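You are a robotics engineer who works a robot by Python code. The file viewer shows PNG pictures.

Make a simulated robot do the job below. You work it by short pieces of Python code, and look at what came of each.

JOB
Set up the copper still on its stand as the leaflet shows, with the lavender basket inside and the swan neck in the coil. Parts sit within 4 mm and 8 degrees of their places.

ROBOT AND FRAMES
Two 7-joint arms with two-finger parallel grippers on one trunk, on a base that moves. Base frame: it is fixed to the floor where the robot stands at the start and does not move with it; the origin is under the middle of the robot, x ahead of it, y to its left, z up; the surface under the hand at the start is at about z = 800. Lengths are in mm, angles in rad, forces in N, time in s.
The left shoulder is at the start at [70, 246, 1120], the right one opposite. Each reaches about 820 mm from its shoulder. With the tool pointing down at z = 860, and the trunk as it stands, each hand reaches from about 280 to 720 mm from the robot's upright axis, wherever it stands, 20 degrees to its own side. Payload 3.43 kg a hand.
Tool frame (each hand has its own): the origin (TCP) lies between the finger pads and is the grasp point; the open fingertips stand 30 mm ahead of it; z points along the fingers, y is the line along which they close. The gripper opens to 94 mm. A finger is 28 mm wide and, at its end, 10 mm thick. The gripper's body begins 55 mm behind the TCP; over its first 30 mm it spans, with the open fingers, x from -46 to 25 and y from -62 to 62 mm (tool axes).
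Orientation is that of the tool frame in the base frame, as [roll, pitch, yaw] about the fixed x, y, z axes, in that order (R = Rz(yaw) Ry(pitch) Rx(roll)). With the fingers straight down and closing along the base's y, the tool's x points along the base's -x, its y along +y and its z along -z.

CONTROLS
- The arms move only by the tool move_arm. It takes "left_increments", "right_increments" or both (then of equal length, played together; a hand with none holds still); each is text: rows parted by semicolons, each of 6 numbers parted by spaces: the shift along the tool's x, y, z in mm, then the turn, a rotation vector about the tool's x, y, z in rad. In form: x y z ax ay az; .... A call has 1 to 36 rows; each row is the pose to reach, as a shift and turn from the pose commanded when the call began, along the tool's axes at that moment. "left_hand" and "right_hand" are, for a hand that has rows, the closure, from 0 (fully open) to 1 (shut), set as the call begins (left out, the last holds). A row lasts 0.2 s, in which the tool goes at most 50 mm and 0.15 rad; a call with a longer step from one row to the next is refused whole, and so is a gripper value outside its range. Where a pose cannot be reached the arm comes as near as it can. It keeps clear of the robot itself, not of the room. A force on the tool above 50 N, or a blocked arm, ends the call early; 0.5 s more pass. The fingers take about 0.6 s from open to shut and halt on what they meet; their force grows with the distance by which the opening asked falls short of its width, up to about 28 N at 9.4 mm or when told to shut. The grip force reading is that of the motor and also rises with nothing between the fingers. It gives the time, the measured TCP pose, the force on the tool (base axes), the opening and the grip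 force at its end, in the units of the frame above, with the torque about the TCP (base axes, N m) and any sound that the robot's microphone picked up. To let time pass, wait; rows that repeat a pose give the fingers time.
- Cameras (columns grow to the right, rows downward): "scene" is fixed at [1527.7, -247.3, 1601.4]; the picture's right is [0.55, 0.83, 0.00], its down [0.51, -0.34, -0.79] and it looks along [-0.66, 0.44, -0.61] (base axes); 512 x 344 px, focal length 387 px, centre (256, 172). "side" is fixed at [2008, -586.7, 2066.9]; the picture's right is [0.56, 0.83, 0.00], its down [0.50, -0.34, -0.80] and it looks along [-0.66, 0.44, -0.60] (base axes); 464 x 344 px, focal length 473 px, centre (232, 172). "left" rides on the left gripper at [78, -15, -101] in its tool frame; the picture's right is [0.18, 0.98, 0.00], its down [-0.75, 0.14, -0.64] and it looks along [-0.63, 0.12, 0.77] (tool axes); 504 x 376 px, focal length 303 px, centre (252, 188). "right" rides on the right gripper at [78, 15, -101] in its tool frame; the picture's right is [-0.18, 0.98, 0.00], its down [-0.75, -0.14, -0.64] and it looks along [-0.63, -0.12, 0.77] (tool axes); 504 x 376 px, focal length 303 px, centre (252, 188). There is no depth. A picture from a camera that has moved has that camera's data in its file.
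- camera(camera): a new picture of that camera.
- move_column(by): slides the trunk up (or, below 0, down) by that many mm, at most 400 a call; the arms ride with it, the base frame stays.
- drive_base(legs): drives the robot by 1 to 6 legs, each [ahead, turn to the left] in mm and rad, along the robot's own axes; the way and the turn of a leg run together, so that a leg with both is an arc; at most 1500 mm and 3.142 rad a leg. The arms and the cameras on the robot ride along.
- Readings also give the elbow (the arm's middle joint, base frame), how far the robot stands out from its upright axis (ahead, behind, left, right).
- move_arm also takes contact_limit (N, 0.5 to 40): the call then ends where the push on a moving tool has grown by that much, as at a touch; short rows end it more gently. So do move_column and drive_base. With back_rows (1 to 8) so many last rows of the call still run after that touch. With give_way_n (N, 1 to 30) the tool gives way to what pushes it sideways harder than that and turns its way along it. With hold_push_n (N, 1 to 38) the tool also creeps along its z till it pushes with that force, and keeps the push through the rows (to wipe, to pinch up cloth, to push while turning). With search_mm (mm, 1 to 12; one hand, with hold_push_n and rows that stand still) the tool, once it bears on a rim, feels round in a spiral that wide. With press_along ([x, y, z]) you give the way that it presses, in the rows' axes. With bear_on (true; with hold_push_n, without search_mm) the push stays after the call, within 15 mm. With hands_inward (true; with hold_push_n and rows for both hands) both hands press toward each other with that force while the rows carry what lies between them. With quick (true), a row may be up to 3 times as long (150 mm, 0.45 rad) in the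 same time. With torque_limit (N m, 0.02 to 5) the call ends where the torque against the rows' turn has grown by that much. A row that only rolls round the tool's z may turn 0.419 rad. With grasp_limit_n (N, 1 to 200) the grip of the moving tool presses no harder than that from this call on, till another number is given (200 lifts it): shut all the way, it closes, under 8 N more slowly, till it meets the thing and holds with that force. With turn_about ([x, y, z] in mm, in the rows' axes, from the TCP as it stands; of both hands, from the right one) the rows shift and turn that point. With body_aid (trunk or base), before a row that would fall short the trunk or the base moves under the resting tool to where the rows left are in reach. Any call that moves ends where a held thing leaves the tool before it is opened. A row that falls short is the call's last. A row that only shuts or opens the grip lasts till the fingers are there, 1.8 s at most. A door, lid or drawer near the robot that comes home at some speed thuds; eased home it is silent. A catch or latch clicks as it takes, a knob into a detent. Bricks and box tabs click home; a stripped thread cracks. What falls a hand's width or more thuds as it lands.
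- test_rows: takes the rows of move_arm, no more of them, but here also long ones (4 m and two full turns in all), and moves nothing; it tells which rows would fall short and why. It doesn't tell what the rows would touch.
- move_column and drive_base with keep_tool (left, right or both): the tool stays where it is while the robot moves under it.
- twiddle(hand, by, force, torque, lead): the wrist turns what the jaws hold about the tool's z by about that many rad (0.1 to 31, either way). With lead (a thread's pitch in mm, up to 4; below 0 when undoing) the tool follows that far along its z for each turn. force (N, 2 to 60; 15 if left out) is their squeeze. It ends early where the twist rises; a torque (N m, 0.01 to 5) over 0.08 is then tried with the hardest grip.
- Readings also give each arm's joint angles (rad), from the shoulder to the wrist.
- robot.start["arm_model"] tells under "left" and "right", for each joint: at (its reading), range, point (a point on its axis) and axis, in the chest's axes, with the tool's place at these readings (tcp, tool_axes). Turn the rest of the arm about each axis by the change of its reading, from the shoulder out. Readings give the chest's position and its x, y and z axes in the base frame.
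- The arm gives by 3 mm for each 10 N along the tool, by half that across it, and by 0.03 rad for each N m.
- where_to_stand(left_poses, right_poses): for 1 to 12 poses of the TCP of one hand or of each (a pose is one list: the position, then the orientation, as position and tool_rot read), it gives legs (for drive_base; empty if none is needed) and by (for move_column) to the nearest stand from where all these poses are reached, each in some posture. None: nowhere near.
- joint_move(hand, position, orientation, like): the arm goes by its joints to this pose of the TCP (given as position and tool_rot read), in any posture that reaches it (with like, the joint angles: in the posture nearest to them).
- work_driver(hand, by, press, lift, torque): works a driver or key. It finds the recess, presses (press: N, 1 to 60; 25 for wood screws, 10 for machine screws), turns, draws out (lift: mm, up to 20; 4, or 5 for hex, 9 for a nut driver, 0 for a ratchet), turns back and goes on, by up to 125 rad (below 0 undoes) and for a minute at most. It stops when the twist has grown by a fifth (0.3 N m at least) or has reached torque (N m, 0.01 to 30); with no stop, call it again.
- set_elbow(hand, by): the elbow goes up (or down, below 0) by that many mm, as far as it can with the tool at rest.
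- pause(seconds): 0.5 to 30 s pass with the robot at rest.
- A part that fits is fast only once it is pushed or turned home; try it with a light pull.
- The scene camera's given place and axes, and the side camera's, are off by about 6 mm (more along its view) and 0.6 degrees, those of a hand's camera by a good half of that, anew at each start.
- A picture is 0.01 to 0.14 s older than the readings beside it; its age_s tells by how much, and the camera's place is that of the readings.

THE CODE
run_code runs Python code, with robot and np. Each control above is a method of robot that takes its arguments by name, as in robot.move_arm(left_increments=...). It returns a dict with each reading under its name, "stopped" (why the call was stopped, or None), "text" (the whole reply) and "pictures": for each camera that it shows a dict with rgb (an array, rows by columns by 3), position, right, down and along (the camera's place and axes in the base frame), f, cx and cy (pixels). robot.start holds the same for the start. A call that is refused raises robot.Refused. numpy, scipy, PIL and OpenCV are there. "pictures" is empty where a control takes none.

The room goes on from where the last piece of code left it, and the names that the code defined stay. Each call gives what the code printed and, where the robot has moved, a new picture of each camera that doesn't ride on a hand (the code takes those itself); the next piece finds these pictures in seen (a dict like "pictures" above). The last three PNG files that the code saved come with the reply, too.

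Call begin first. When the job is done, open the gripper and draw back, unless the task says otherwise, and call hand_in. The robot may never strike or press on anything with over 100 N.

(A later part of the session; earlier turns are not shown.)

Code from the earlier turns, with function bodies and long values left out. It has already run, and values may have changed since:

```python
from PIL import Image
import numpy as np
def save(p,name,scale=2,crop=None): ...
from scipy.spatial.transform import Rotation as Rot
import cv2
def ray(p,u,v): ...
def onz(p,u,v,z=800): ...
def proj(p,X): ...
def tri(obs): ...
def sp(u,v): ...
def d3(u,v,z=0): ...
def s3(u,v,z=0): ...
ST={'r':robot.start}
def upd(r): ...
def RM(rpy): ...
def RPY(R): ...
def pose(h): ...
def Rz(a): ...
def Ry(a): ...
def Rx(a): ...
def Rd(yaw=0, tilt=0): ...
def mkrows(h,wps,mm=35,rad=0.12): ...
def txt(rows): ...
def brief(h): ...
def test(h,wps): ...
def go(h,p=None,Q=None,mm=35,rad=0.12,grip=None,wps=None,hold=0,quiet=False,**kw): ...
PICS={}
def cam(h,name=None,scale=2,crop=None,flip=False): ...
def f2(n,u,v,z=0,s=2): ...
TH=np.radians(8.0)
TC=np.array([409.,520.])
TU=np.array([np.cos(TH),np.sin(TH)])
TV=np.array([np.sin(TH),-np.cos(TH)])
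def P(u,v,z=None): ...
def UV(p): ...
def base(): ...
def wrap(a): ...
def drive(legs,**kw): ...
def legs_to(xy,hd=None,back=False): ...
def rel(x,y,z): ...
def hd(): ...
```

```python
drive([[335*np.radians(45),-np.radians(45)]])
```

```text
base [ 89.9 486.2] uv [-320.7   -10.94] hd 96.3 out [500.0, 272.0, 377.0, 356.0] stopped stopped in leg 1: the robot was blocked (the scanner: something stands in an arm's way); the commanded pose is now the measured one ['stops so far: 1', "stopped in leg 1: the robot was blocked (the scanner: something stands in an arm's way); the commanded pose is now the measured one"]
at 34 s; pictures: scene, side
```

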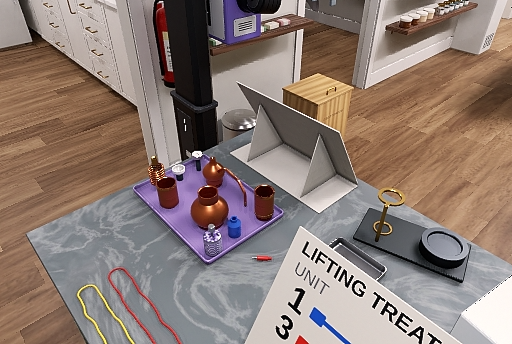

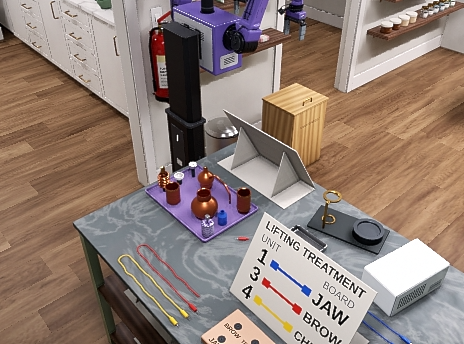

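```python
print(ST['r']['text'])
for h in ('left','right'): print(h,UV(ST['r'][h+'_elbow']),ST['r'][h+'_elbow'][2],UV(ST['r'][h+'_position']))
cam('left','l6'); save(seen['side'],'d.png',4,(120,0,340,160))
```

```text
t: 33.6
left_position: [-154.4, 902.2, 1200.7]
left_tool_rot: [3.142, 0.006, -1.462]
left_ft_force: [0.3, 0.5, 0.1]
left_wrist_torque: [-0.01, -0.02, -0.02]
left_finger_gap: 94.1
left_grasp_force: 0.0
left_joint angles: [2.953, 0.26, 0.286, 1.969, 0.009, -1.269, 0.766]
left_elbow: [-235.9, 600.2, 1519.3]
right_position: [239.8, 946.2, 1198.7]
right_tool_rot: [3.141, 0.001, -1.466]
right_ft_force: [-0.7, -0.2, -0.2]
right_wrist_torque: [0.04, 0.03, -0.03]
right_finger_gap: 94.0
right_grasp_force: 0.1
right_joint angles: [2.96, 0.192, 0.25, 1.96, 0.084, -1.253, 0.693]
right_elbow: [367.6, 665.1, 1524.0]
trunk travel left (down, up): [-830.0, 10.0]
robot x, y, heading: [89.9, 486.2, 1.68]
stands out: [500.0, 272.0, 377.0, 356.0]
chest position: [89.5, 486.3, 1250.0]
chest axes: [[-0.1045, 0.9945, -0.0002], [-0.9945, -0.1045, 0.0], [0.0, 0.0002, 1.0]]
stops so far: 1
stopped in leg 1: the robot was blocked (the scanner: something stands in an arm's way); the commanded pose is now the measured one
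left [-627.46 -169.17] 1519.3 [-504.73 -456.89]
right [ -20.8  -149.45] 1524.0 [-108.24 -445.6 ]
at 34 s; pictures: l6.png, d.png
```

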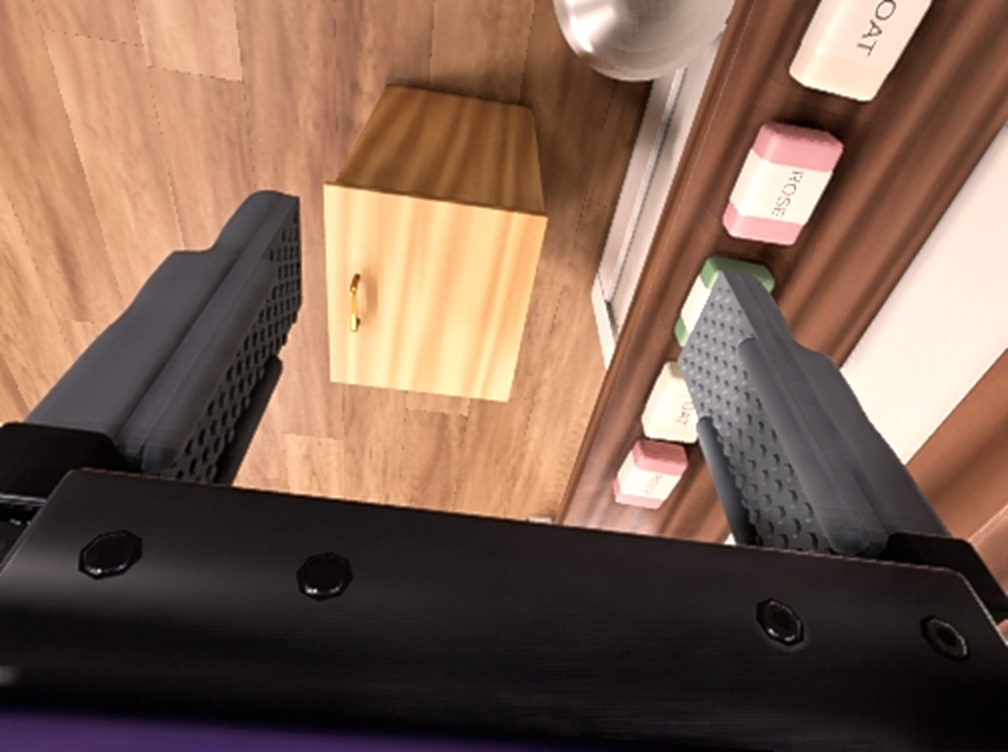

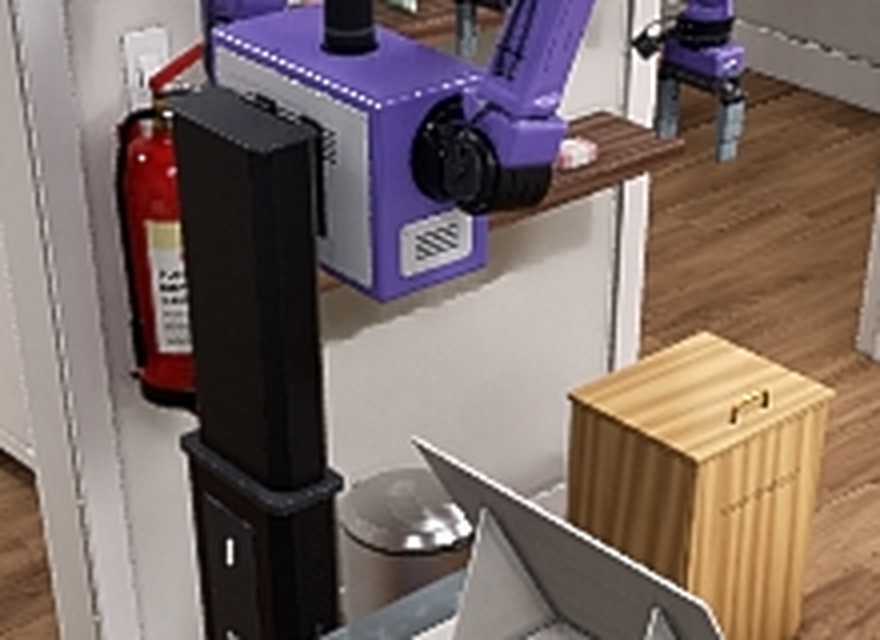

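```python
for z in (880,900,920,940,960,1000):
    print(z,UV(f2('l6',750,0,z)),UV(f2('l6',565,510,z)),'|',UV(d3(873,103,z)),UV(d3(585,205,z)),'|',UV(s3(942,60,z)),'| wall',UV(f2('l6',1005,180,z)),UV(f2('l6',850,375,z)))
for z in (1150,1200,1250,1300):
    print(z,UV(f2('l6',1008,340,z)),UV(f2('l6',890,485,z)),'|',UV(d3(590,52,z)),UV(d3(800,0,z)),UV(d3(527,20,z)))
```

```text
880 [-647.3  -418.99] [-644.98 -915.54] | [ -622.71 -1047.43] [-633.   -232.02] | [ -629.5  -1013.09] | wall [-872.65 -495.74] [-857.78 -682.4 ]
900 [-639.94 -417.11] [-637.73 -890.01] | [ -588.13 -1007.56] [-598.25 -205.89] | [-584.29 -959.62] | wall [-854.56 -490.21] [-840.39 -667.98]
920 [-632.58 -415.24] [-630.48 -864.48] | [-553.55 -967.69] [-563.5  -179.77] | [-539.09 -906.15] | wall [-836.47 -484.68] [-823.01 -653.56]
940 [-625.23 -413.37] [-623.24 -838.95] | [-518.97 -927.82] [-528.74 -153.64] | [-493.89 -852.68] | wall [-818.37 -479.15] [-805.62 -639.14]
960 [-617.87 -411.5 ] [-615.99 -813.42] | [-484.39 -887.96] [-493.99 -127.51] | [-448.68 -799.21] | wall [-800.28 -473.62] [-788.24 -624.71]
1000 [-603.15 -407.75] [-601.49 -762.37] | [-415.24 -808.22] [-424.49  -75.26] | [-358.27 -692.28] | wall [-764.09 -462.56] [-753.46 -595.87]
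1150 [-663.99 -467.05] [-666.82 -536.78] | [-686.93 -302.6 ] [-644.16 -819.53] [-916.18 -324.39]
1200 [-606.87 -437.89] [-608.75 -484.35] | [-571.52 -214.2 ] [-531.08 -702.95] [-788.27 -234.81]
1250 [-549.75 -408.73] [-550.69 -431.91] | [-456.11 -125.8 ] [-418.01 -586.36] [-660.36 -145.22]
1300 [-492.63 -379.57] [-492.62 -379.48] | [-340.71  -37.4 ] [-304.93 -469.77] [-532.45  -55.63]
at 34 s; pictures: none, as the robot has not moved
```

```python
drive([[-90,0]])
def relp(p):
    b,h=base(); return np.r_[Rz(-np.degrees(h))[:2,:2]@(np.array(p)[:2]-b),p[2]]
print(relp(ST['r']['left_elbow']))
r=upd(robot.set_elbow(hand='left',by=12)); brief('left'); print(relp(r['left_elbow']),r['stands out'],r['left_joint angles'])
```

```text
base [ 98.8 396.5] uv [-324.37   79.13] hd 95.9 out [502.0, 272.0, 377.0, 356.0] stopped None ['stops so far: 1']
[ 149.07  313.53 1521.7 ]
left t 36.1 p [-145.6, 814.0, 1198.6] rot [-3.141, 0.007, -1.464] F [0.6, 0.5, 0.4] T [0.02, 0.03, 0.01] gap 94.1 gf 0.0 stopped None
  >> ['stops so far: 1']
[ 149.18  313.62 1521.7 ] [501.0, 272.0, 377.0, 356.0] [2.953, 0.26, 0.286, 1.969, 0.009, -1.269, 0.766]
at 36 s; pictures: scene, side
```

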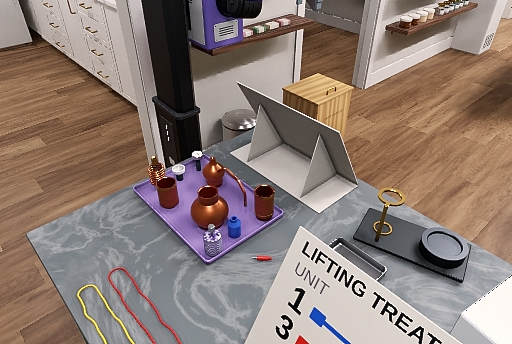

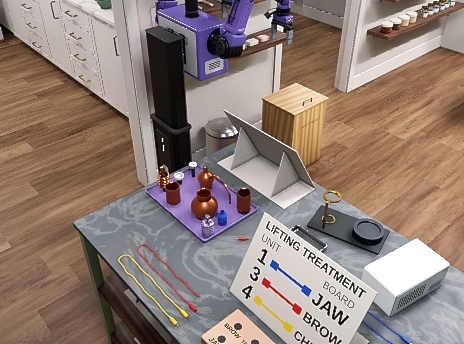

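```python
from scipy.optimize import least_squares
AM=robot.start['arm_model']
def fk(h,q,full=False):
    m=AM[h]; R=np.eye(3); t=np.zeros(3); pts=[]
    for i in range(7):
        a=np.array(m['axis'][i]); a=a/np.linalg.norm(a); p=np.array(m['point'][i])
        pts.append(R@p+t)
        Ri=Rot.from_rotvec(a*(q[i]-m['at'][i])).as_matrix()
        t=R@(p-Ri@p)+t; R=R@Ri
    pos=R@np.array(m['tcp'])+t; Q=R@np.array(m['tool_axes']).T
    return (pos,Q,np.array(pts)) if full else (pos,Q)
def chest():
    r=ST['r']; return np.array(r['chest position']),np.array(r['chest axes']).T
def ik(h,p,Q,q0,fix=None,ch=None):
    c,C=ch or chest(); pc=C.T@(np.array(p)-c); Qc=C.T@Q
    rg=np.array(AM[h]['range']); q0=np.clip(q0,rg[:,0]+1e-3,rg[:,1]-1e-3)
    def f(q):
        a,B=fk(h,q); e=np.r_[a-pc,200*Rot.from_matrix(B.T@Qc).as_rotvec(),0.3*(q-q0)]
        return np.r_[e,100*(q[fix[0]]-fix[1])] if fix else e
    s=least_squares(f,q0,bounds=(rg[:,0],rg[:,1])); return s.x,np.linalg.norm(s.fun[:6])
def qs(h): return np.array(ST['r'][h+'_joint angles'])
c,C=chest()
for h in ('left','right'):
    a,B=fk(h,qs(h)); print(C@a+c,pose(h)[0],RPY(C@B))
for xyz in [(440,200,1200),(480,200,1200),(520,170,1200),(480,150,1180)]:
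  for q2 in (-0.1,0.0,0.1):
    q,e=ik('left',rel(*xyz),Rd(hd()),qs('left'),fix=(1,q2)); print(xyz,q,round(e,1),fk('left',q,1)[2][3])
```

```text
[-145.79  814.68 1197.95] [-145.6  814.  1198.6] [ 3.14  0.01 -1.46]
[ 248.79  857.43 1196.65] [ 249.2  858.3 1197.1] [-3.14 -0.   -1.46]
(440, 200, 1200) [ 2.97 -0.08  0.09  1.91  0.42 -1.28  0.43] 11.5 [149.   221.21 279.06]
(440, 200, 1200) [ 2.97  0.03  0.16  1.93  0.29 -1.27  0.53] 8.6 [148.95 249.98 280.16]
(440, 200, 1200) [ 2.97  0.12  0.21  1.94  0.17 -1.26  0.63] 4.9 [148.42 275.29 278.82]
(480, 200, 1200) [ 2.9  -0.1   0.07  1.81  0.45 -1.28  0.4 ] 0.0 [168.71 215.27 272.08]
(480, 200, 1200) [ 2.89  0.    0.13  1.81  0.32 -1.27  0.5 ] 0.0 [171.65 242.2  272.72]
(480, 200, 1200) [ 2.87  0.1   0.2   1.81  0.19 -1.28  0.6 ] 0.0 [175.68 269.13 270.24]
(520, 170, 1200) [ 2.76 -0.1   0.13  1.61  0.42 -1.34  0.51] 0.0 [205.03 213.37 255.73]
(520, 170, 1200) [ 2.74  0.    0.22  1.61  0.29 -1.34  0.61] 0.0 [209.81 239.79 255.19]
(520, 170, 1200) [ 2.71  0.1   0.3   1.61  0.15 -1.36  0.72] 0.0 [215.68 266.21 251.16]
(480, 150, 1180) [ 2.85 -0.1   0.21  1.8   0.37 -1.22  0.54] 0.0 [181.3  211.2  266.66]
(480, 150, 1180) [ 2.82  0.    0.27  1.8   0.24 -1.22  0.64] 0.0 [187.97 238.11 265.97]
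(480, 150, 1180) [ 2.79  0.1   0.35  1.8   0.1  -1.24  0.76] 0.0 [195.65 265.02 261.86]
at 36 s; pictures: none, as the robot has not moved
```

```python
go('left',rel(500,170,1200),Rd(hd()))
def jmove(h,p,Q,like=None):
    a=dict(hand=h,position=[float(x) for x in p],orientation=[float(x) for x in RPY(Q)])
    if like is not None: a['like']=[float(x) for x in like]
    r=upd(robot.joint_move(**a)); brief(h); print(r[h+'_joint angles'],relp(r[h+'_elbow']),r['stands out']); return r
q,e=ik('left',rel(500,170,1200),Rd(hd()),qs('left'),fix=(1,-0.08)); print(qs('left'),q,e)
jmove('left',rel(500,170,1200),Rd(hd()),q)
```

```text
left t 37.9 p [-119.8, 878.3, 1201.7] rot [3.138, -0.001, -1.472] F [-0.9, 0.3, 0.5] T [0.01, -0.04, 0.0] gap 94.1 gf 0.0 stopped None
  >> ["left joints allow a turn about the tool's z of: [5.236, -2.094]", 'stops so far: 1']
[ 2.75  0.16  0.35  1.69  0.08 -1.35  0.78] [ 2.81 -0.08  0.15  1.7   0.39 -1.3   0.52] 0.0004168819750294371
left t 39.8 p [-122.3, 877.0, 1200.1] rot [3.14, -0.001, -1.472] F [0.2, -0.1, -0.1] T [0.04, -0.02, -0.03] gap 94.1 gf 0.1 stopped None
  >> ['stops so far: 1']
[2.81, -0.066, 0.164, 1.696, 0.374, -1.306, 0.534] [ 193.26  221.04 1514.9 ] [557.0, 272.0, 309.0, 355.0]
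at 40 s; pictures: scene, side
```

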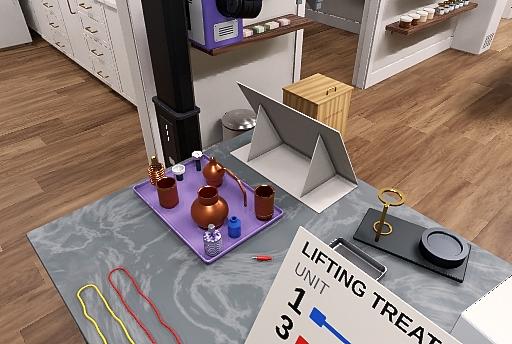

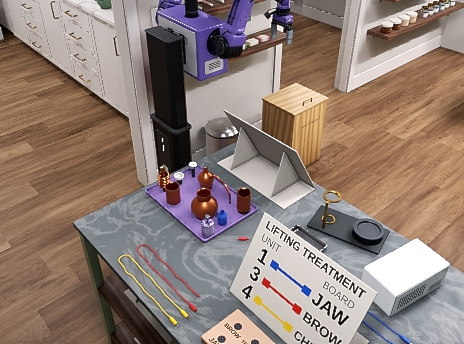

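```python
drive([[60,0],[0,-np.radians(10)],[230,-np.radians(30)]])
```

```text
base [130.2 608.3] uv [-263.8  -126.24] hd 65.8 out [556.0, 272.0, 309.0, 356.0] stopped stopped in leg 3: the robot was blocked (the scanner: something stands in the base's way); the commanded pose is now the measured one ['stops so far: 2', "stopped in leg 3: the robot was blocked (the scanner: something stands in the base's way); the commanded pose is now the measured one"]
at 47 s; pictures: scene, side
```

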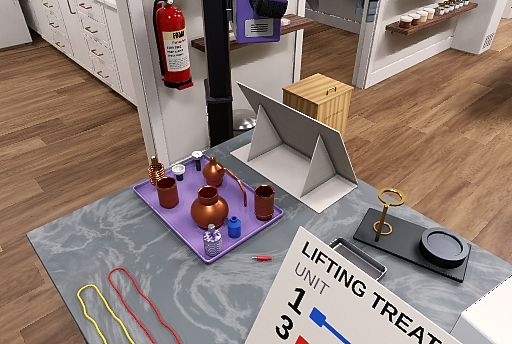

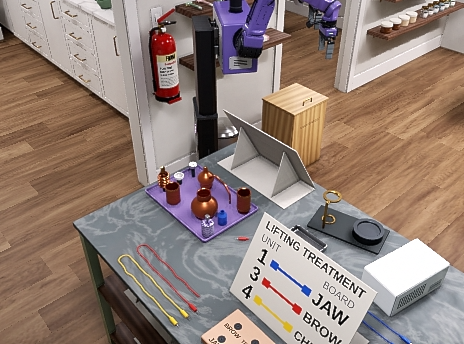

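```python
drive(legs_to(P(-238,-243)))
```

```text
base [130.4 605.5] uv [-263.99 -123.44] hd 66.9 out [556.0, 272.0, 309.0, 356.0] stopped stopped in leg 1: the robot was blocked (the scanner: something stands in the base's way); the commanded pose is now the measured one ['stops so far: 3', "stopped in leg 1: the robot was blocked (the scanner: something stands in the base's way); the commanded pose is now the measured one"]
at 50 s; pictures: scene, side
```

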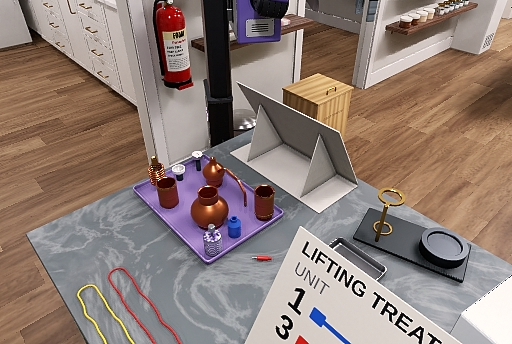

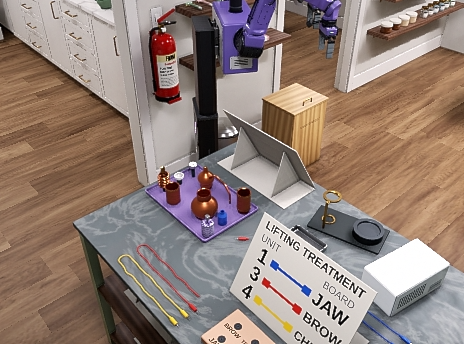

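```python
go('right',rel(400,-300,1180),Rd(hd(),-40))
cam('right','r1')
print(ST['r']['stands out'])
```

```text
right t 51.5 p [564.8, 856.5, 1180.3] rot [-3.141, -0.701, -1.975] F [0.6, 0.0, -0.4] T [0.02, -0.02, -0.01] gap 94.0 gf 0.2 stopped None
  >> ["right joints allow a turn about the tool's z of: [1.92, -4.887]", 'stops so far: 3']
[582.0, 272.0, 309.0, 375.0]
at 52 s; pictures: scene, side, r1.png
```

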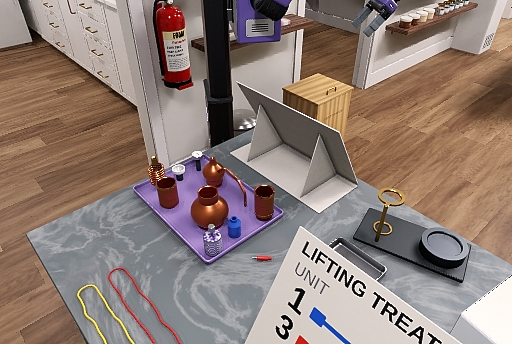

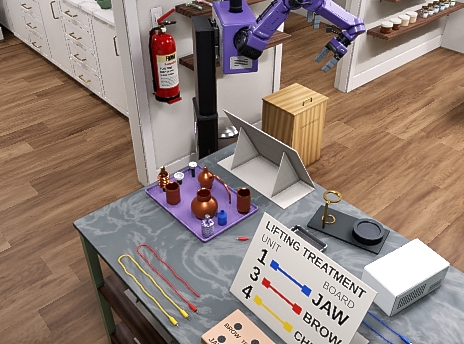

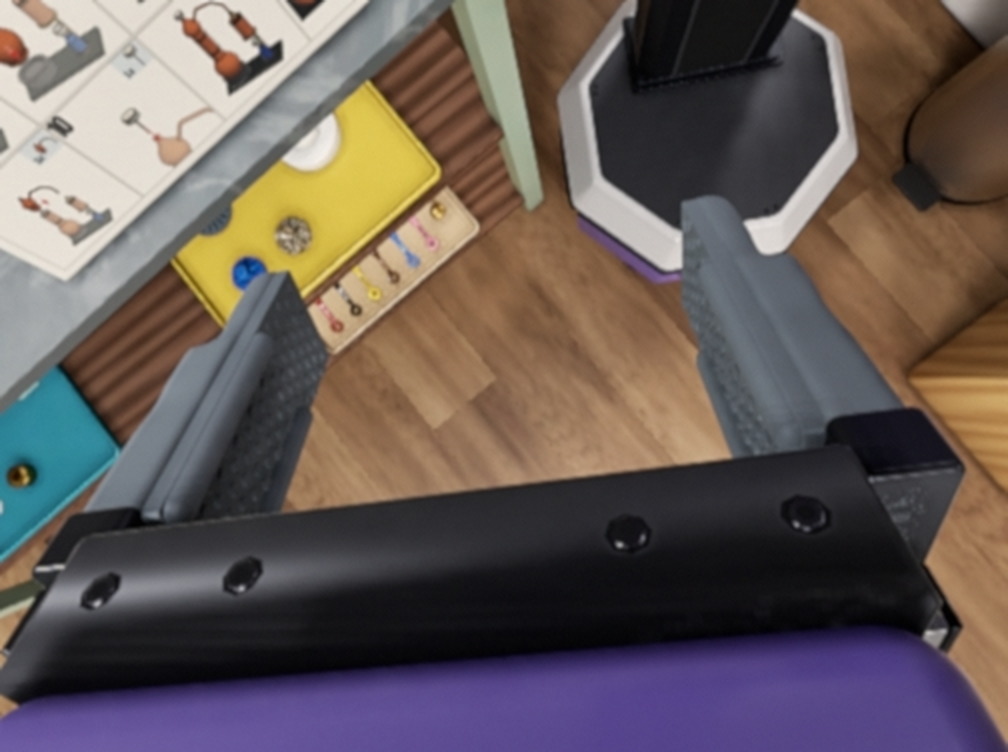

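```python
print(UV(f2('r1',540,205)),UV(f2('r1',528,210)),UV(f2('r1',893,178,20)),UV(f2('r1',922,211,20)),UV(f2('r1',906,377,0)))
drive([[150,0]])
```

```text
[22.47  5.56] [48.86 14.29] [-536.95 -419.9 ] [-536.01 -505.94] [-313.86 -748.17]
base [132.2 610.9] uv [-261.46 -128.54] hd 66.8 out [582.0, 272.0, 309.0, 375.0] stopped stopped in leg 1: the robot was blocked (the scanner: something stands in the base's way); the commanded pose is now the measured one ['stops so far: 4', "stopped in leg 1: the robot was blocked (the scanner: something stands in the base's way); the commanded pose is now the measured one"]
at 54 s; pictures: scene, side
```

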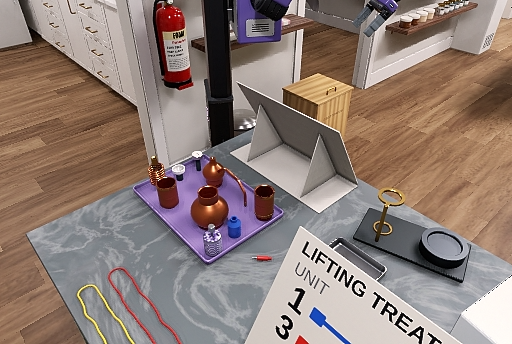

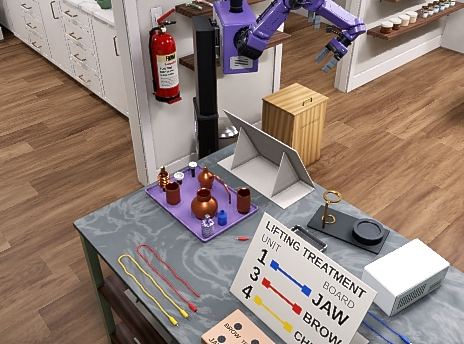

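```python
go('right',rel(480,-200,1200),Rd(hd(),0))
drive([[-160,0]])
r=drive(legs_to(P(-318,-130)))
if not r['stopped']: r=drive(legs_to(P(-255,-225)))
```

```text
right t 55.5 p [506.4, 972.4, 1200.4] rot [3.139, 0.001, -1.98] F [-0.2, 0.5, 0.3] T [0.0, 0.01, -0.03] gap 94.0 gf 0.0 stopped None
  >> ["right joints allow a turn about the tool's z of: [2.094, -5.236]", 'stops so far: 4']
base [ 67. 459.] uv [-347.16   12.81] hd 66.7 out [554.0, 272.0, 309.0, 342.0] stopped None ['stops so far: 4']
base [ 75.5 608.2] uv [-317.98 -133.76] hd 86.5 out [559.0, 272.0, 309.0, 342.0] stopped None ['stops so far: 4']
base [125.2 704.3] uv [-255.39 -222.  ] hd 63.0 out [555.0, 272.0, 309.0, 342.0] stopped None ['stops so far: 4']
at 64 s; pictures: scene, side
```

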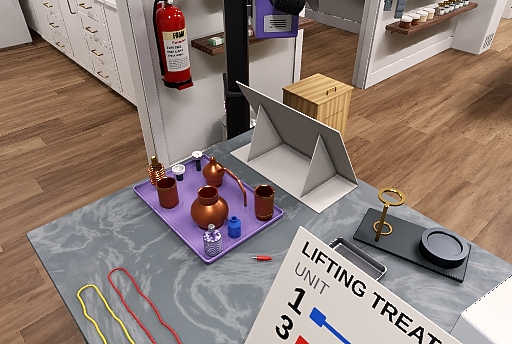

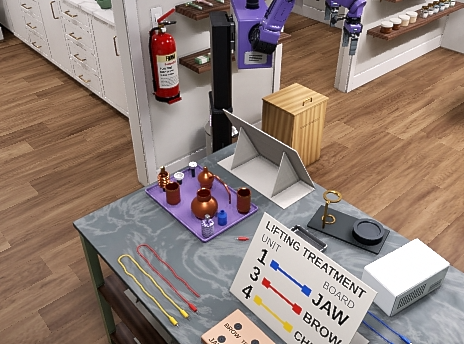

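```python
r=drive(legs_to(P(-110,-370)))
if not r['stopped']: r=drive(legs_to(P(480,-560),-82))
```

```text
base [248.9 870. ] uv [-109.83 -368.88] hd 53.9 out [559.0, 272.0, 309.0, 342.0] stopped None ['stops so far: 4']
base [ 808.  1148.2] uv [ 482.55 -566.56] hd -82.7 out [556.0, 272.0, 309.0, 340.0] stopped None ['stops so far: 4']
at 76 s; pictures: scene, side
```

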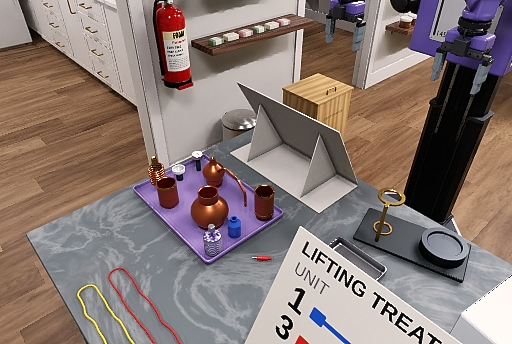

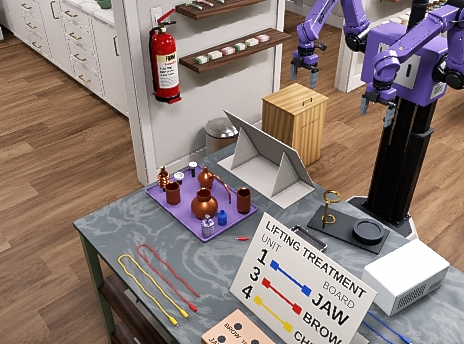

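```python
CAMP={'left':np.array([78,-15,-101.]),'right':np.array([78,15,-101.])}
def camaxes(h):
    p=robot.camera(camera=h)['pictures'][h]; _,Q=pose(h)
    return Q.T@np.array([p['right'],p['down'],p['along']]).T, Q.T@(np.array(p['position'])-pose(h)[0])
CAX={}
for h in ('left','right'):
    CAX[h],CAMP[h]=camaxes(h); print(CAX[h],CAMP[h])
def lookpose(h,target,dist,Q,px=(252,110)):
    d=CAX[h]@np.array([(px[0]-252)/303,(px[1]-188)/303,1]); d/=np.linalg.norm(d)
    c=np.array(target)-dist*(Q@d); return c-Q@CAMP[h]
Q=Rd(-82,32); p=lookpose('right',P(283,109,932),400,Q); print(p,UV(p))
test('right',[(p,Q)])
go('right',p,Q)
def up(p,name,scale=2.5,crop=None):
    im=Image.fromarray(np.asarray(p['rgb']).astype(np.uint8))
    if crop: im=im.crop(crop)
    im.rotate(180).resize((int(im.width*scale),int(im.height*scale)),Image.LANCZOS).save(name)
p=cam('right'); PICS['r2']=p; up(p,'r2.png')
```

```text
[[ 0.18 -0.76 -0.63]
 [ 0.98  0.14  0.12]
 [-0.   -0.64  0.77]] [  76.35  -14.44 -101.32]
[[-0.19 -0.75 -0.63]
 [ 0.98 -0.14 -0.12]
 [ 0.   -0.64  0.77]] [  77.13   13.6  -103.94]
[ 693.11  666.23 1101.27] [ 301.7  -105.27]
every row is in reach
right t 77.8 p [691.3, 665.9, 1099.8] rot [3.142, 0.558, 1.713] F [0.1, 0.9, 0.7] T [0.04, -0.01, 0.02] gap 94.0 gf 0.1 stopped None
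  >> ["right joints allow a turn about the tool's z of: [3.84, -4.712]", 'stops so far: 4']
at 78 s; pictures: scene, side, r2.png
```

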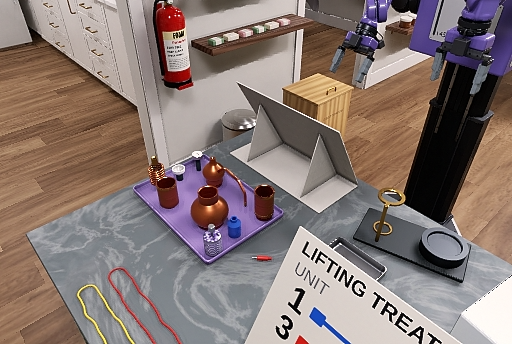

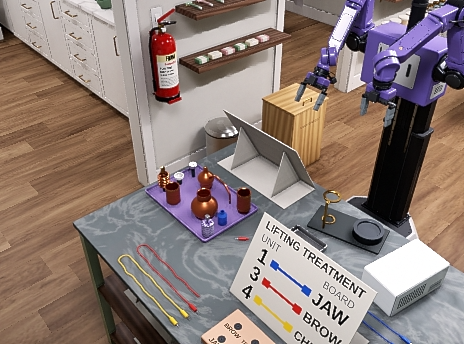

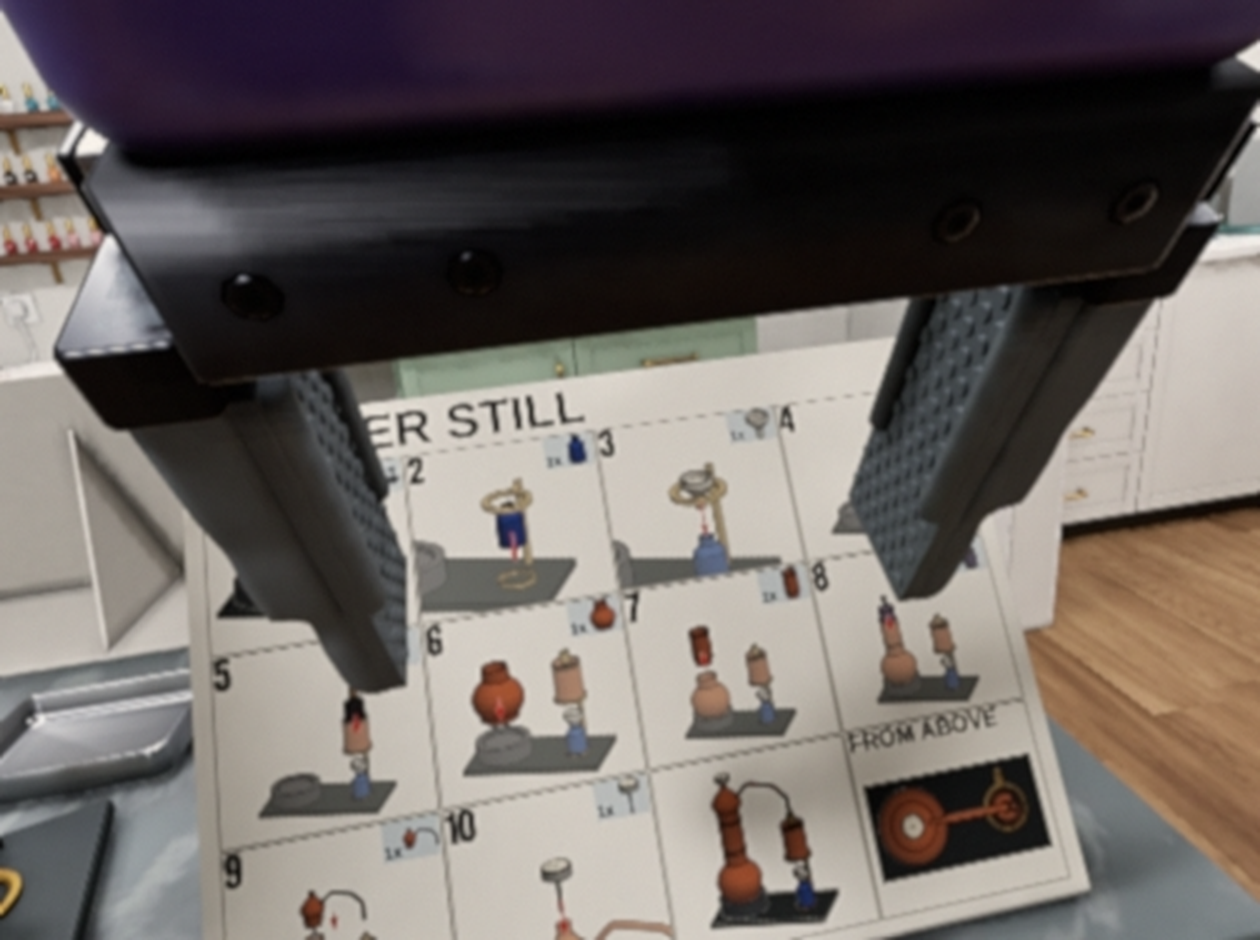

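```python
LB=P(0,35,802); LT=P(0,183,1064); LS=(LT-LB)/np.linalg.norm(LT-LB); LU=np.r_[TU,0]
def leafpt(u,s): return LB+u*LU+s*LS
def rect(p,u0,u1,s0,s1,k=4):
    uu,ss=np.meshgrid(np.arange(u1,u0,-1/k),np.arange(s1,s0,-1/k))
    X=LB+uu[...,None]*LU+ss[...,None]*LS
    px=proj(p,X.reshape(-1,3)).reshape(uu.shape+(2,)).astype(np.float32)
    return cv2.remap(np.asarray(p['rgb']).astype(np.uint8),px[...,0]-.5,px[...,1]-.5,cv2.INTER_CUBIC)
ims={}
Q=Rd(-82,32)
for s in (235,145,55):
    for u in (440,335,230,125):
        tg=leafpt(u,s); p=lookpose('right',tg,215,Q,(252,120))
        go('right',p,Q,quiet=True); 
        if np.linalg.norm(pose('right')[0]-p)>5: print('short',u,s,pose('right')[0]-p)
        pic=cam('right'); PICS[f'leaf{u}_{s}']=pic
        ims[u,s]=rect(pic,u-55,u+55,s-50,s+50,3.6)
for i,s in enumerate((235,145,55)):
    Image.fromarray(np.hstack([ims[u,s] for u in (440,335,230,125)])).save(f'row{i}.png')
brief('right')
```

```text
right t 99.0 p [537.1, 539.8, 913.4] rot [-3.141, 0.561, 1.713] F [0.3, 0.0, 0.7] T [0.02, 0.0, -0.01] gap 94.0 gf 0.2 stopped None
  >> ["right joints allow a turn about the tool's z of: [1.745, -5.411]", 'stops so far: 4']
at 99 s; pictures: scene, side, row0.png, row1.png, row2.png
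```

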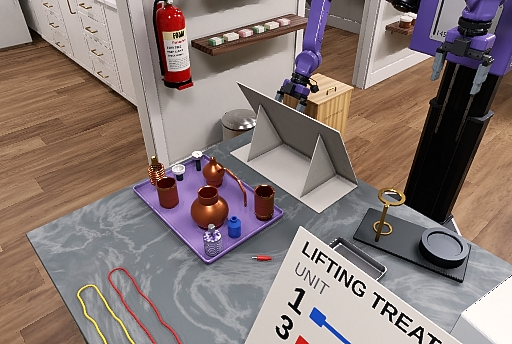

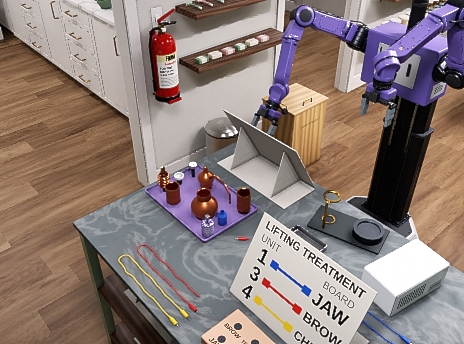

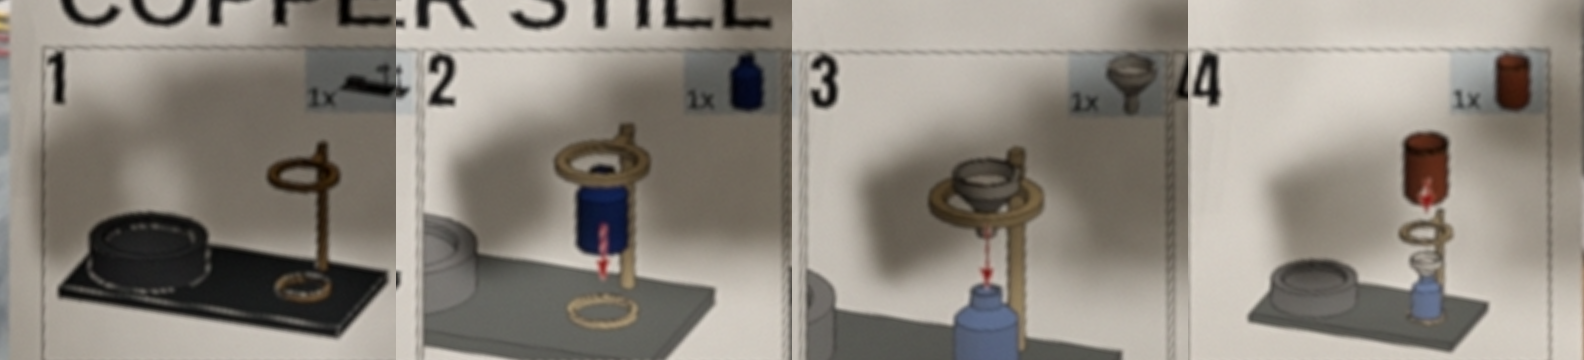

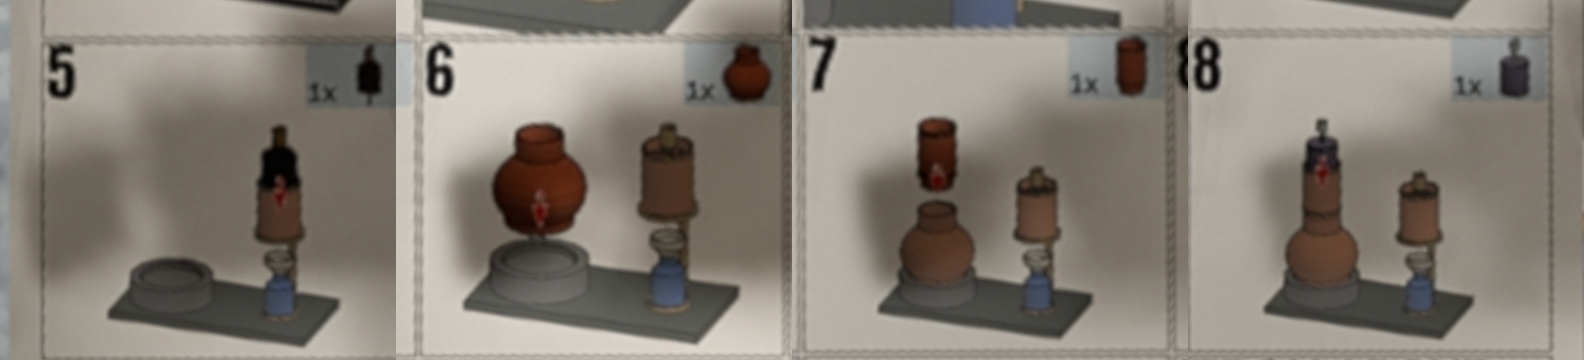

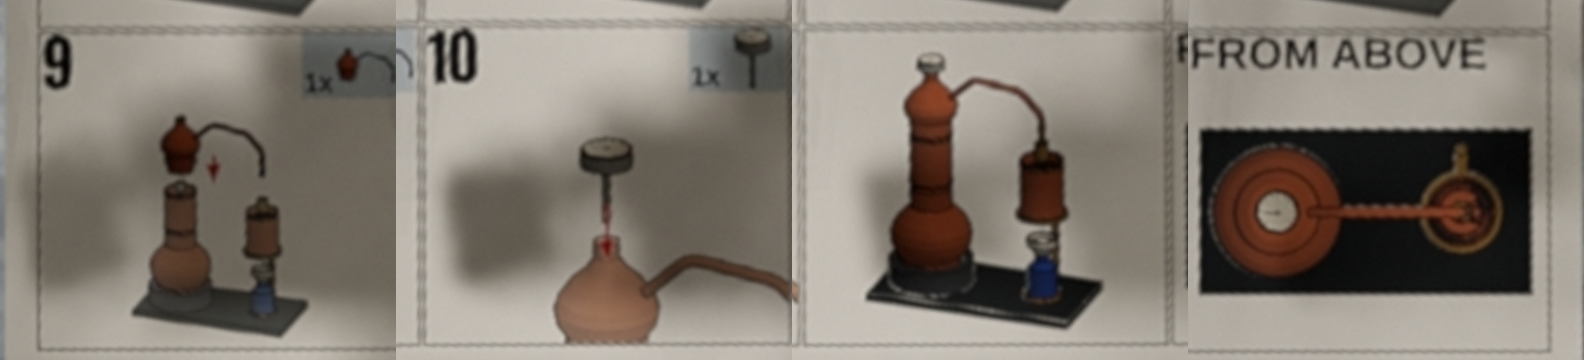

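```python
go('right',wps=[(P(125,-90,1000),None),(P(200,-90,1200),Rd(-82,0))])
Image.fromarray(np.hstack([rect(PICS['leaf230_55'],180,285,5,95,7),rect(PICS['leaf125_55'],75,180,5,95,7)])).save('a.png')
Image.fromarray(np.hstack([rect(PICS['leaf440_145'],385,490,95,185,7),rect(PICS['leaf335_145'],280,385,95,185,7)])).save('b.png')
cam('left','l7')
```

```text
right t 102.7 p [595.9, 635.7, 1197.6] rot [-3.141, -0.003, 1.712] F [0.3, -0.2, 0.1] T [-0.02, 0.02, -0.02] gap 94.0 gf 0.1 stopped None
  >> ["right joints allow a turn about the tool's z of: [2.967, -5.061]", 'stops so far: 4']
at 103 s; pictures: scene, side, a.png, b.png, l7.png
```

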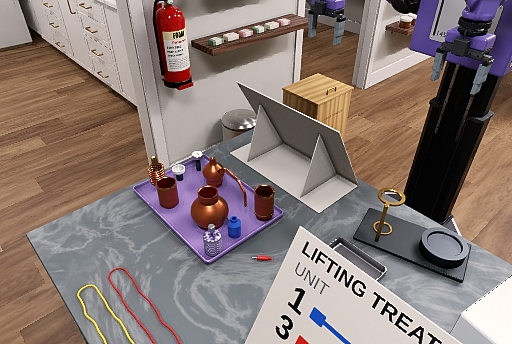

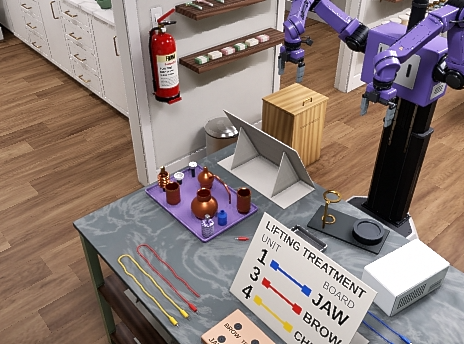

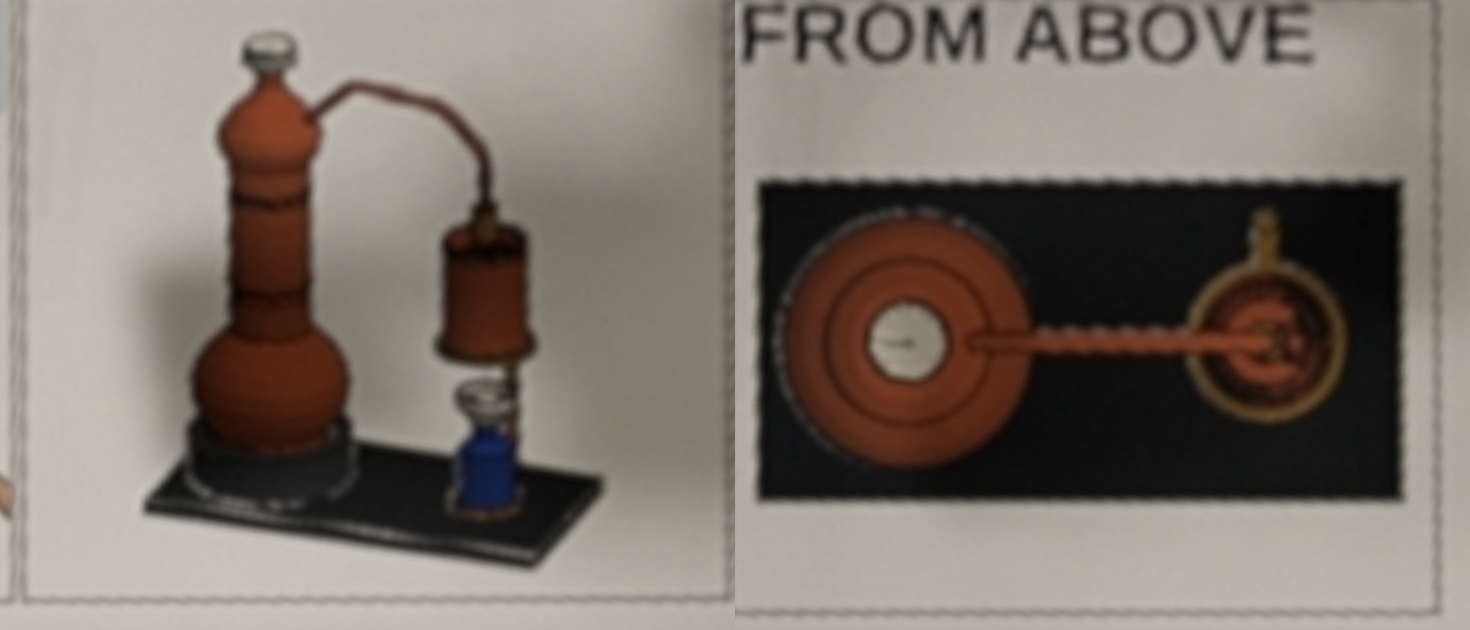

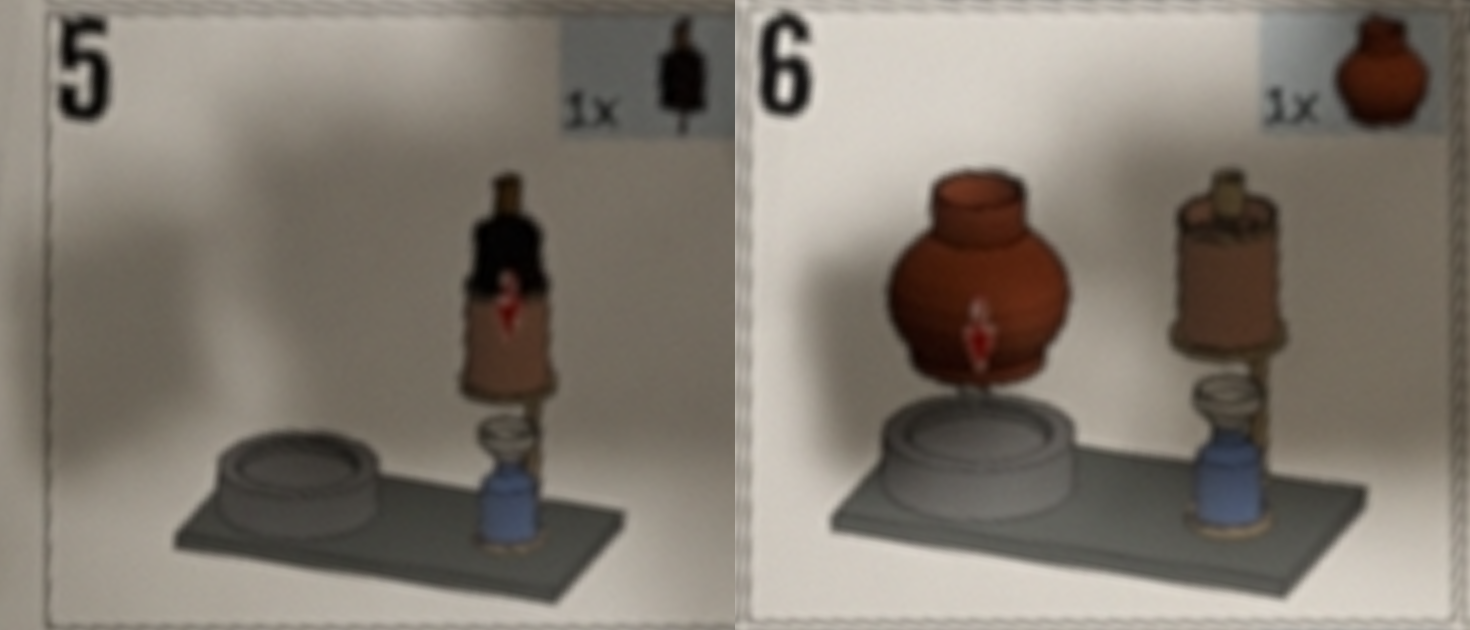

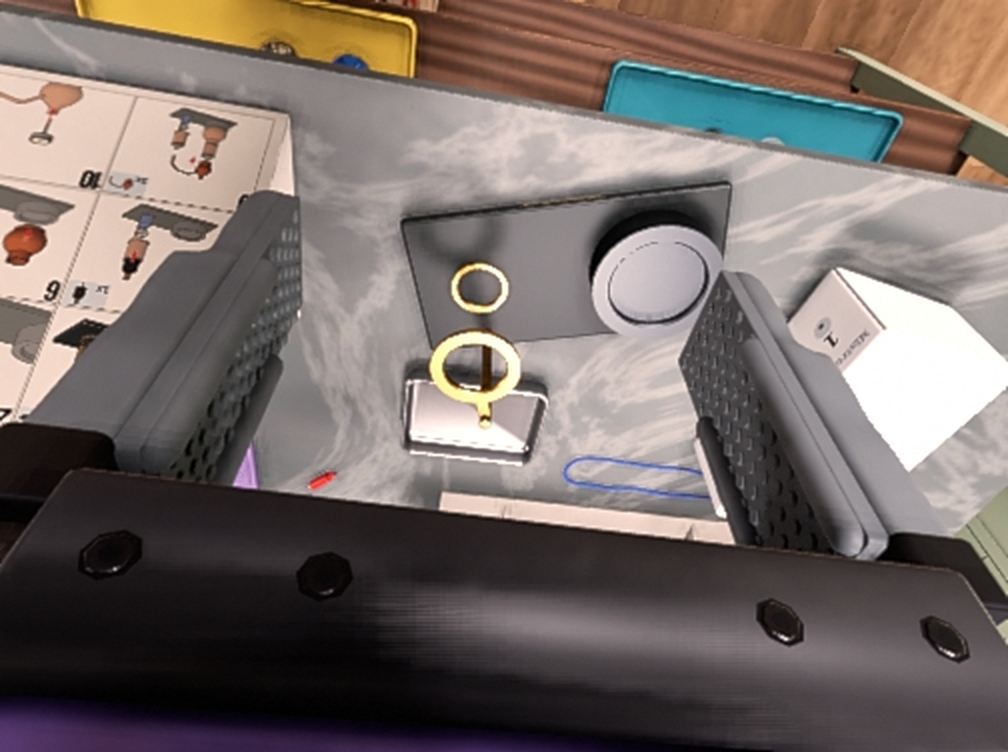

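```python
go('right',rel(480,-230,1200),Rd(hd()))
drive(legs_to(P(600,-370),-82))
upd(robot.move_column(by=-60))
for n in ('l0','l1','l2','l3','l4','l5'): pass
CAL={'left':[],'right':[]}
def shot(h,name=None,lst=None):
    p=robot.camera(camera=h)['pictures'][h]; p=dict(p); p['tcp'],p['Q']=pose(h); p['h']=h; p['gap']=ST['r'][h+'_finger_gap']
    if name: PICS[name]=p
    if lst is not None: lst.append(p)
    return p
p=shot('left'); print(p['Q'].T@(p['position']-p['tcp']))
tg=P(700,120,860)
Q=Rd(-82,-10); pp=lookpose('left',tg,300,Q); print(pp,UV(pp))
go('left',pp,Q); p=shot('left','c0',CAL['left']); print(p['Q'].T@(p['position']-p['tcp'])); save(p,'a.png')
```

```text
right t 103.6 p [640.4, 640.9, 1199.1] rot [-3.14, -0.005, 1.697] F [-0.4, -0.3, 0.5] T [-0.01, 0.0, -0.05] gap 94.0 gf 0.0 stopped None
  >> ["right joints allow a turn about the tool's z of: [2.793, -5.236]", 'stops so far: 4']
base [956.4 965.8] uv [ 604.12 -365.28] hd -82.3 out [556.0, 272.0, 309.0, 511.0] stopped None ['stops so far: 4']
[  77.65  -14.5  -100.53]
[1106.99  516.5  1035.94] [690.71 100.61]
left t 111.6 p [1105.7, 519.0, 1036.7] rot [-3.141, -0.179, 1.706] F [0.5, -0.4, 0.0] T [0.01, 0.0, -0.03] gap 94.1 gf 0.0 stopped None
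  >> ["left joints allow a turn about the tool's z of: [5.411, -0.524]", 'stops so far: 4']
[ 78.52 -15.34 -98.08]
at 112 s; pictures: scene, side, a.png
```

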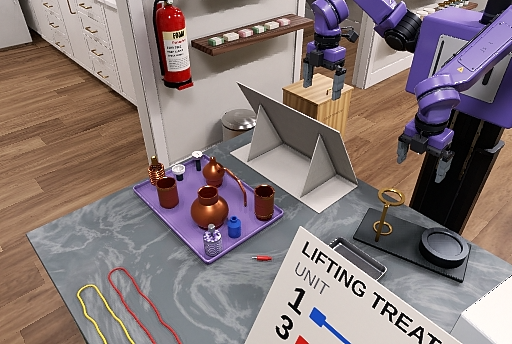

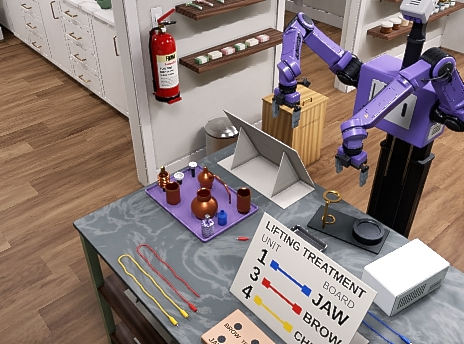

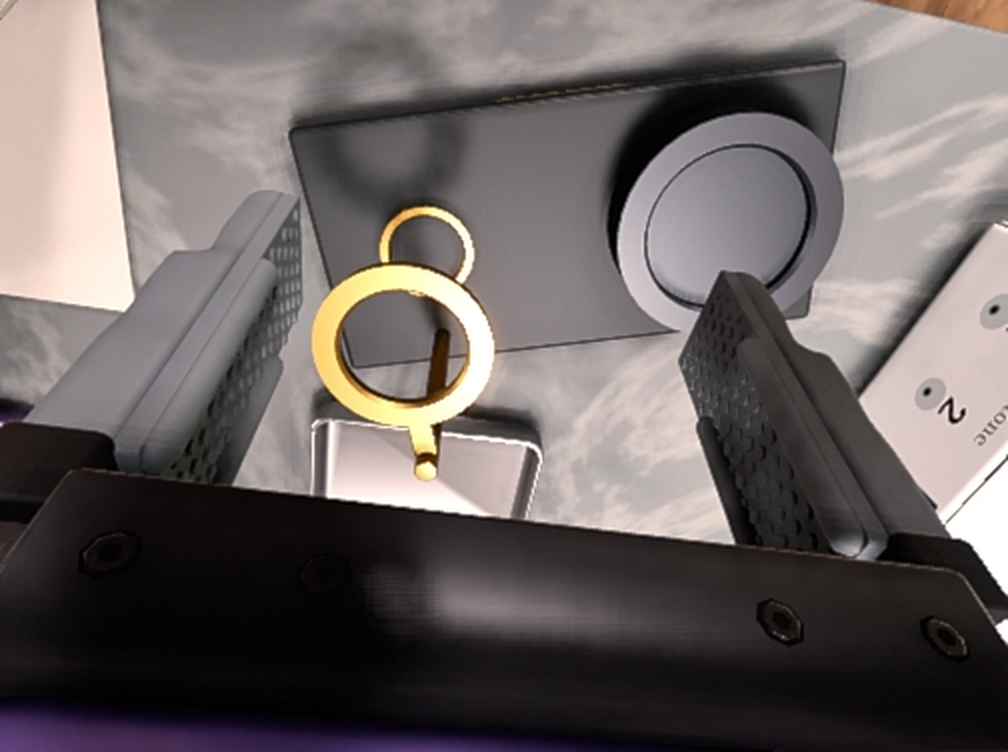

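```python
for i in range(4):
    upd(robot.pause(seconds=0.5)); p=shot('left'); print(p['tcp'],ST['r']['left_tool_rot'],p['position'],p['Q'].T@(p['position']-p['tcp']),np.round(p['along'],4).tolist(),p['f'],p['age_s'])
c,C=chest(); a,B=fk('left',qs('left')); print(C@a+c)
print(p['right'].tolist())
```

```text
[1105.7  519.  1036.9] [-3.139, -0.179, 1.706] [1082.7  576.2 1147.3] [ 78.48 -15.33 -97.95] [0.1822, -0.4659, -0.8659] 302.7 0.033
[1105.8  519.  1037. ] [-3.139, -0.177, 1.706] [1082.8  576.2 1147.4] [ 78.28 -15.33 -98.11] [0.1822, -0.466, -0.8658] 302.7 0.044
[1105.8  519.  1037. ] [-3.139, -0.177, 1.706] [1082.8  576.2 1147.4] [ 78.28 -15.33 -98.11] [0.1822, -0.4661, -0.8658] 302.7 0.022
[1105.8  519.  1036.9] [-3.139, -0.177, 1.706] [1082.8  576.3 1147.4] [ 78.4  -15.32 -98.19] [0.1823, -0.466, -0.8658] 302.7 0.033
[1106.14  517.68 1035.86]
[0.9491, 0.3134, 0.0311]
at 114 s; pictures: scene, side
```

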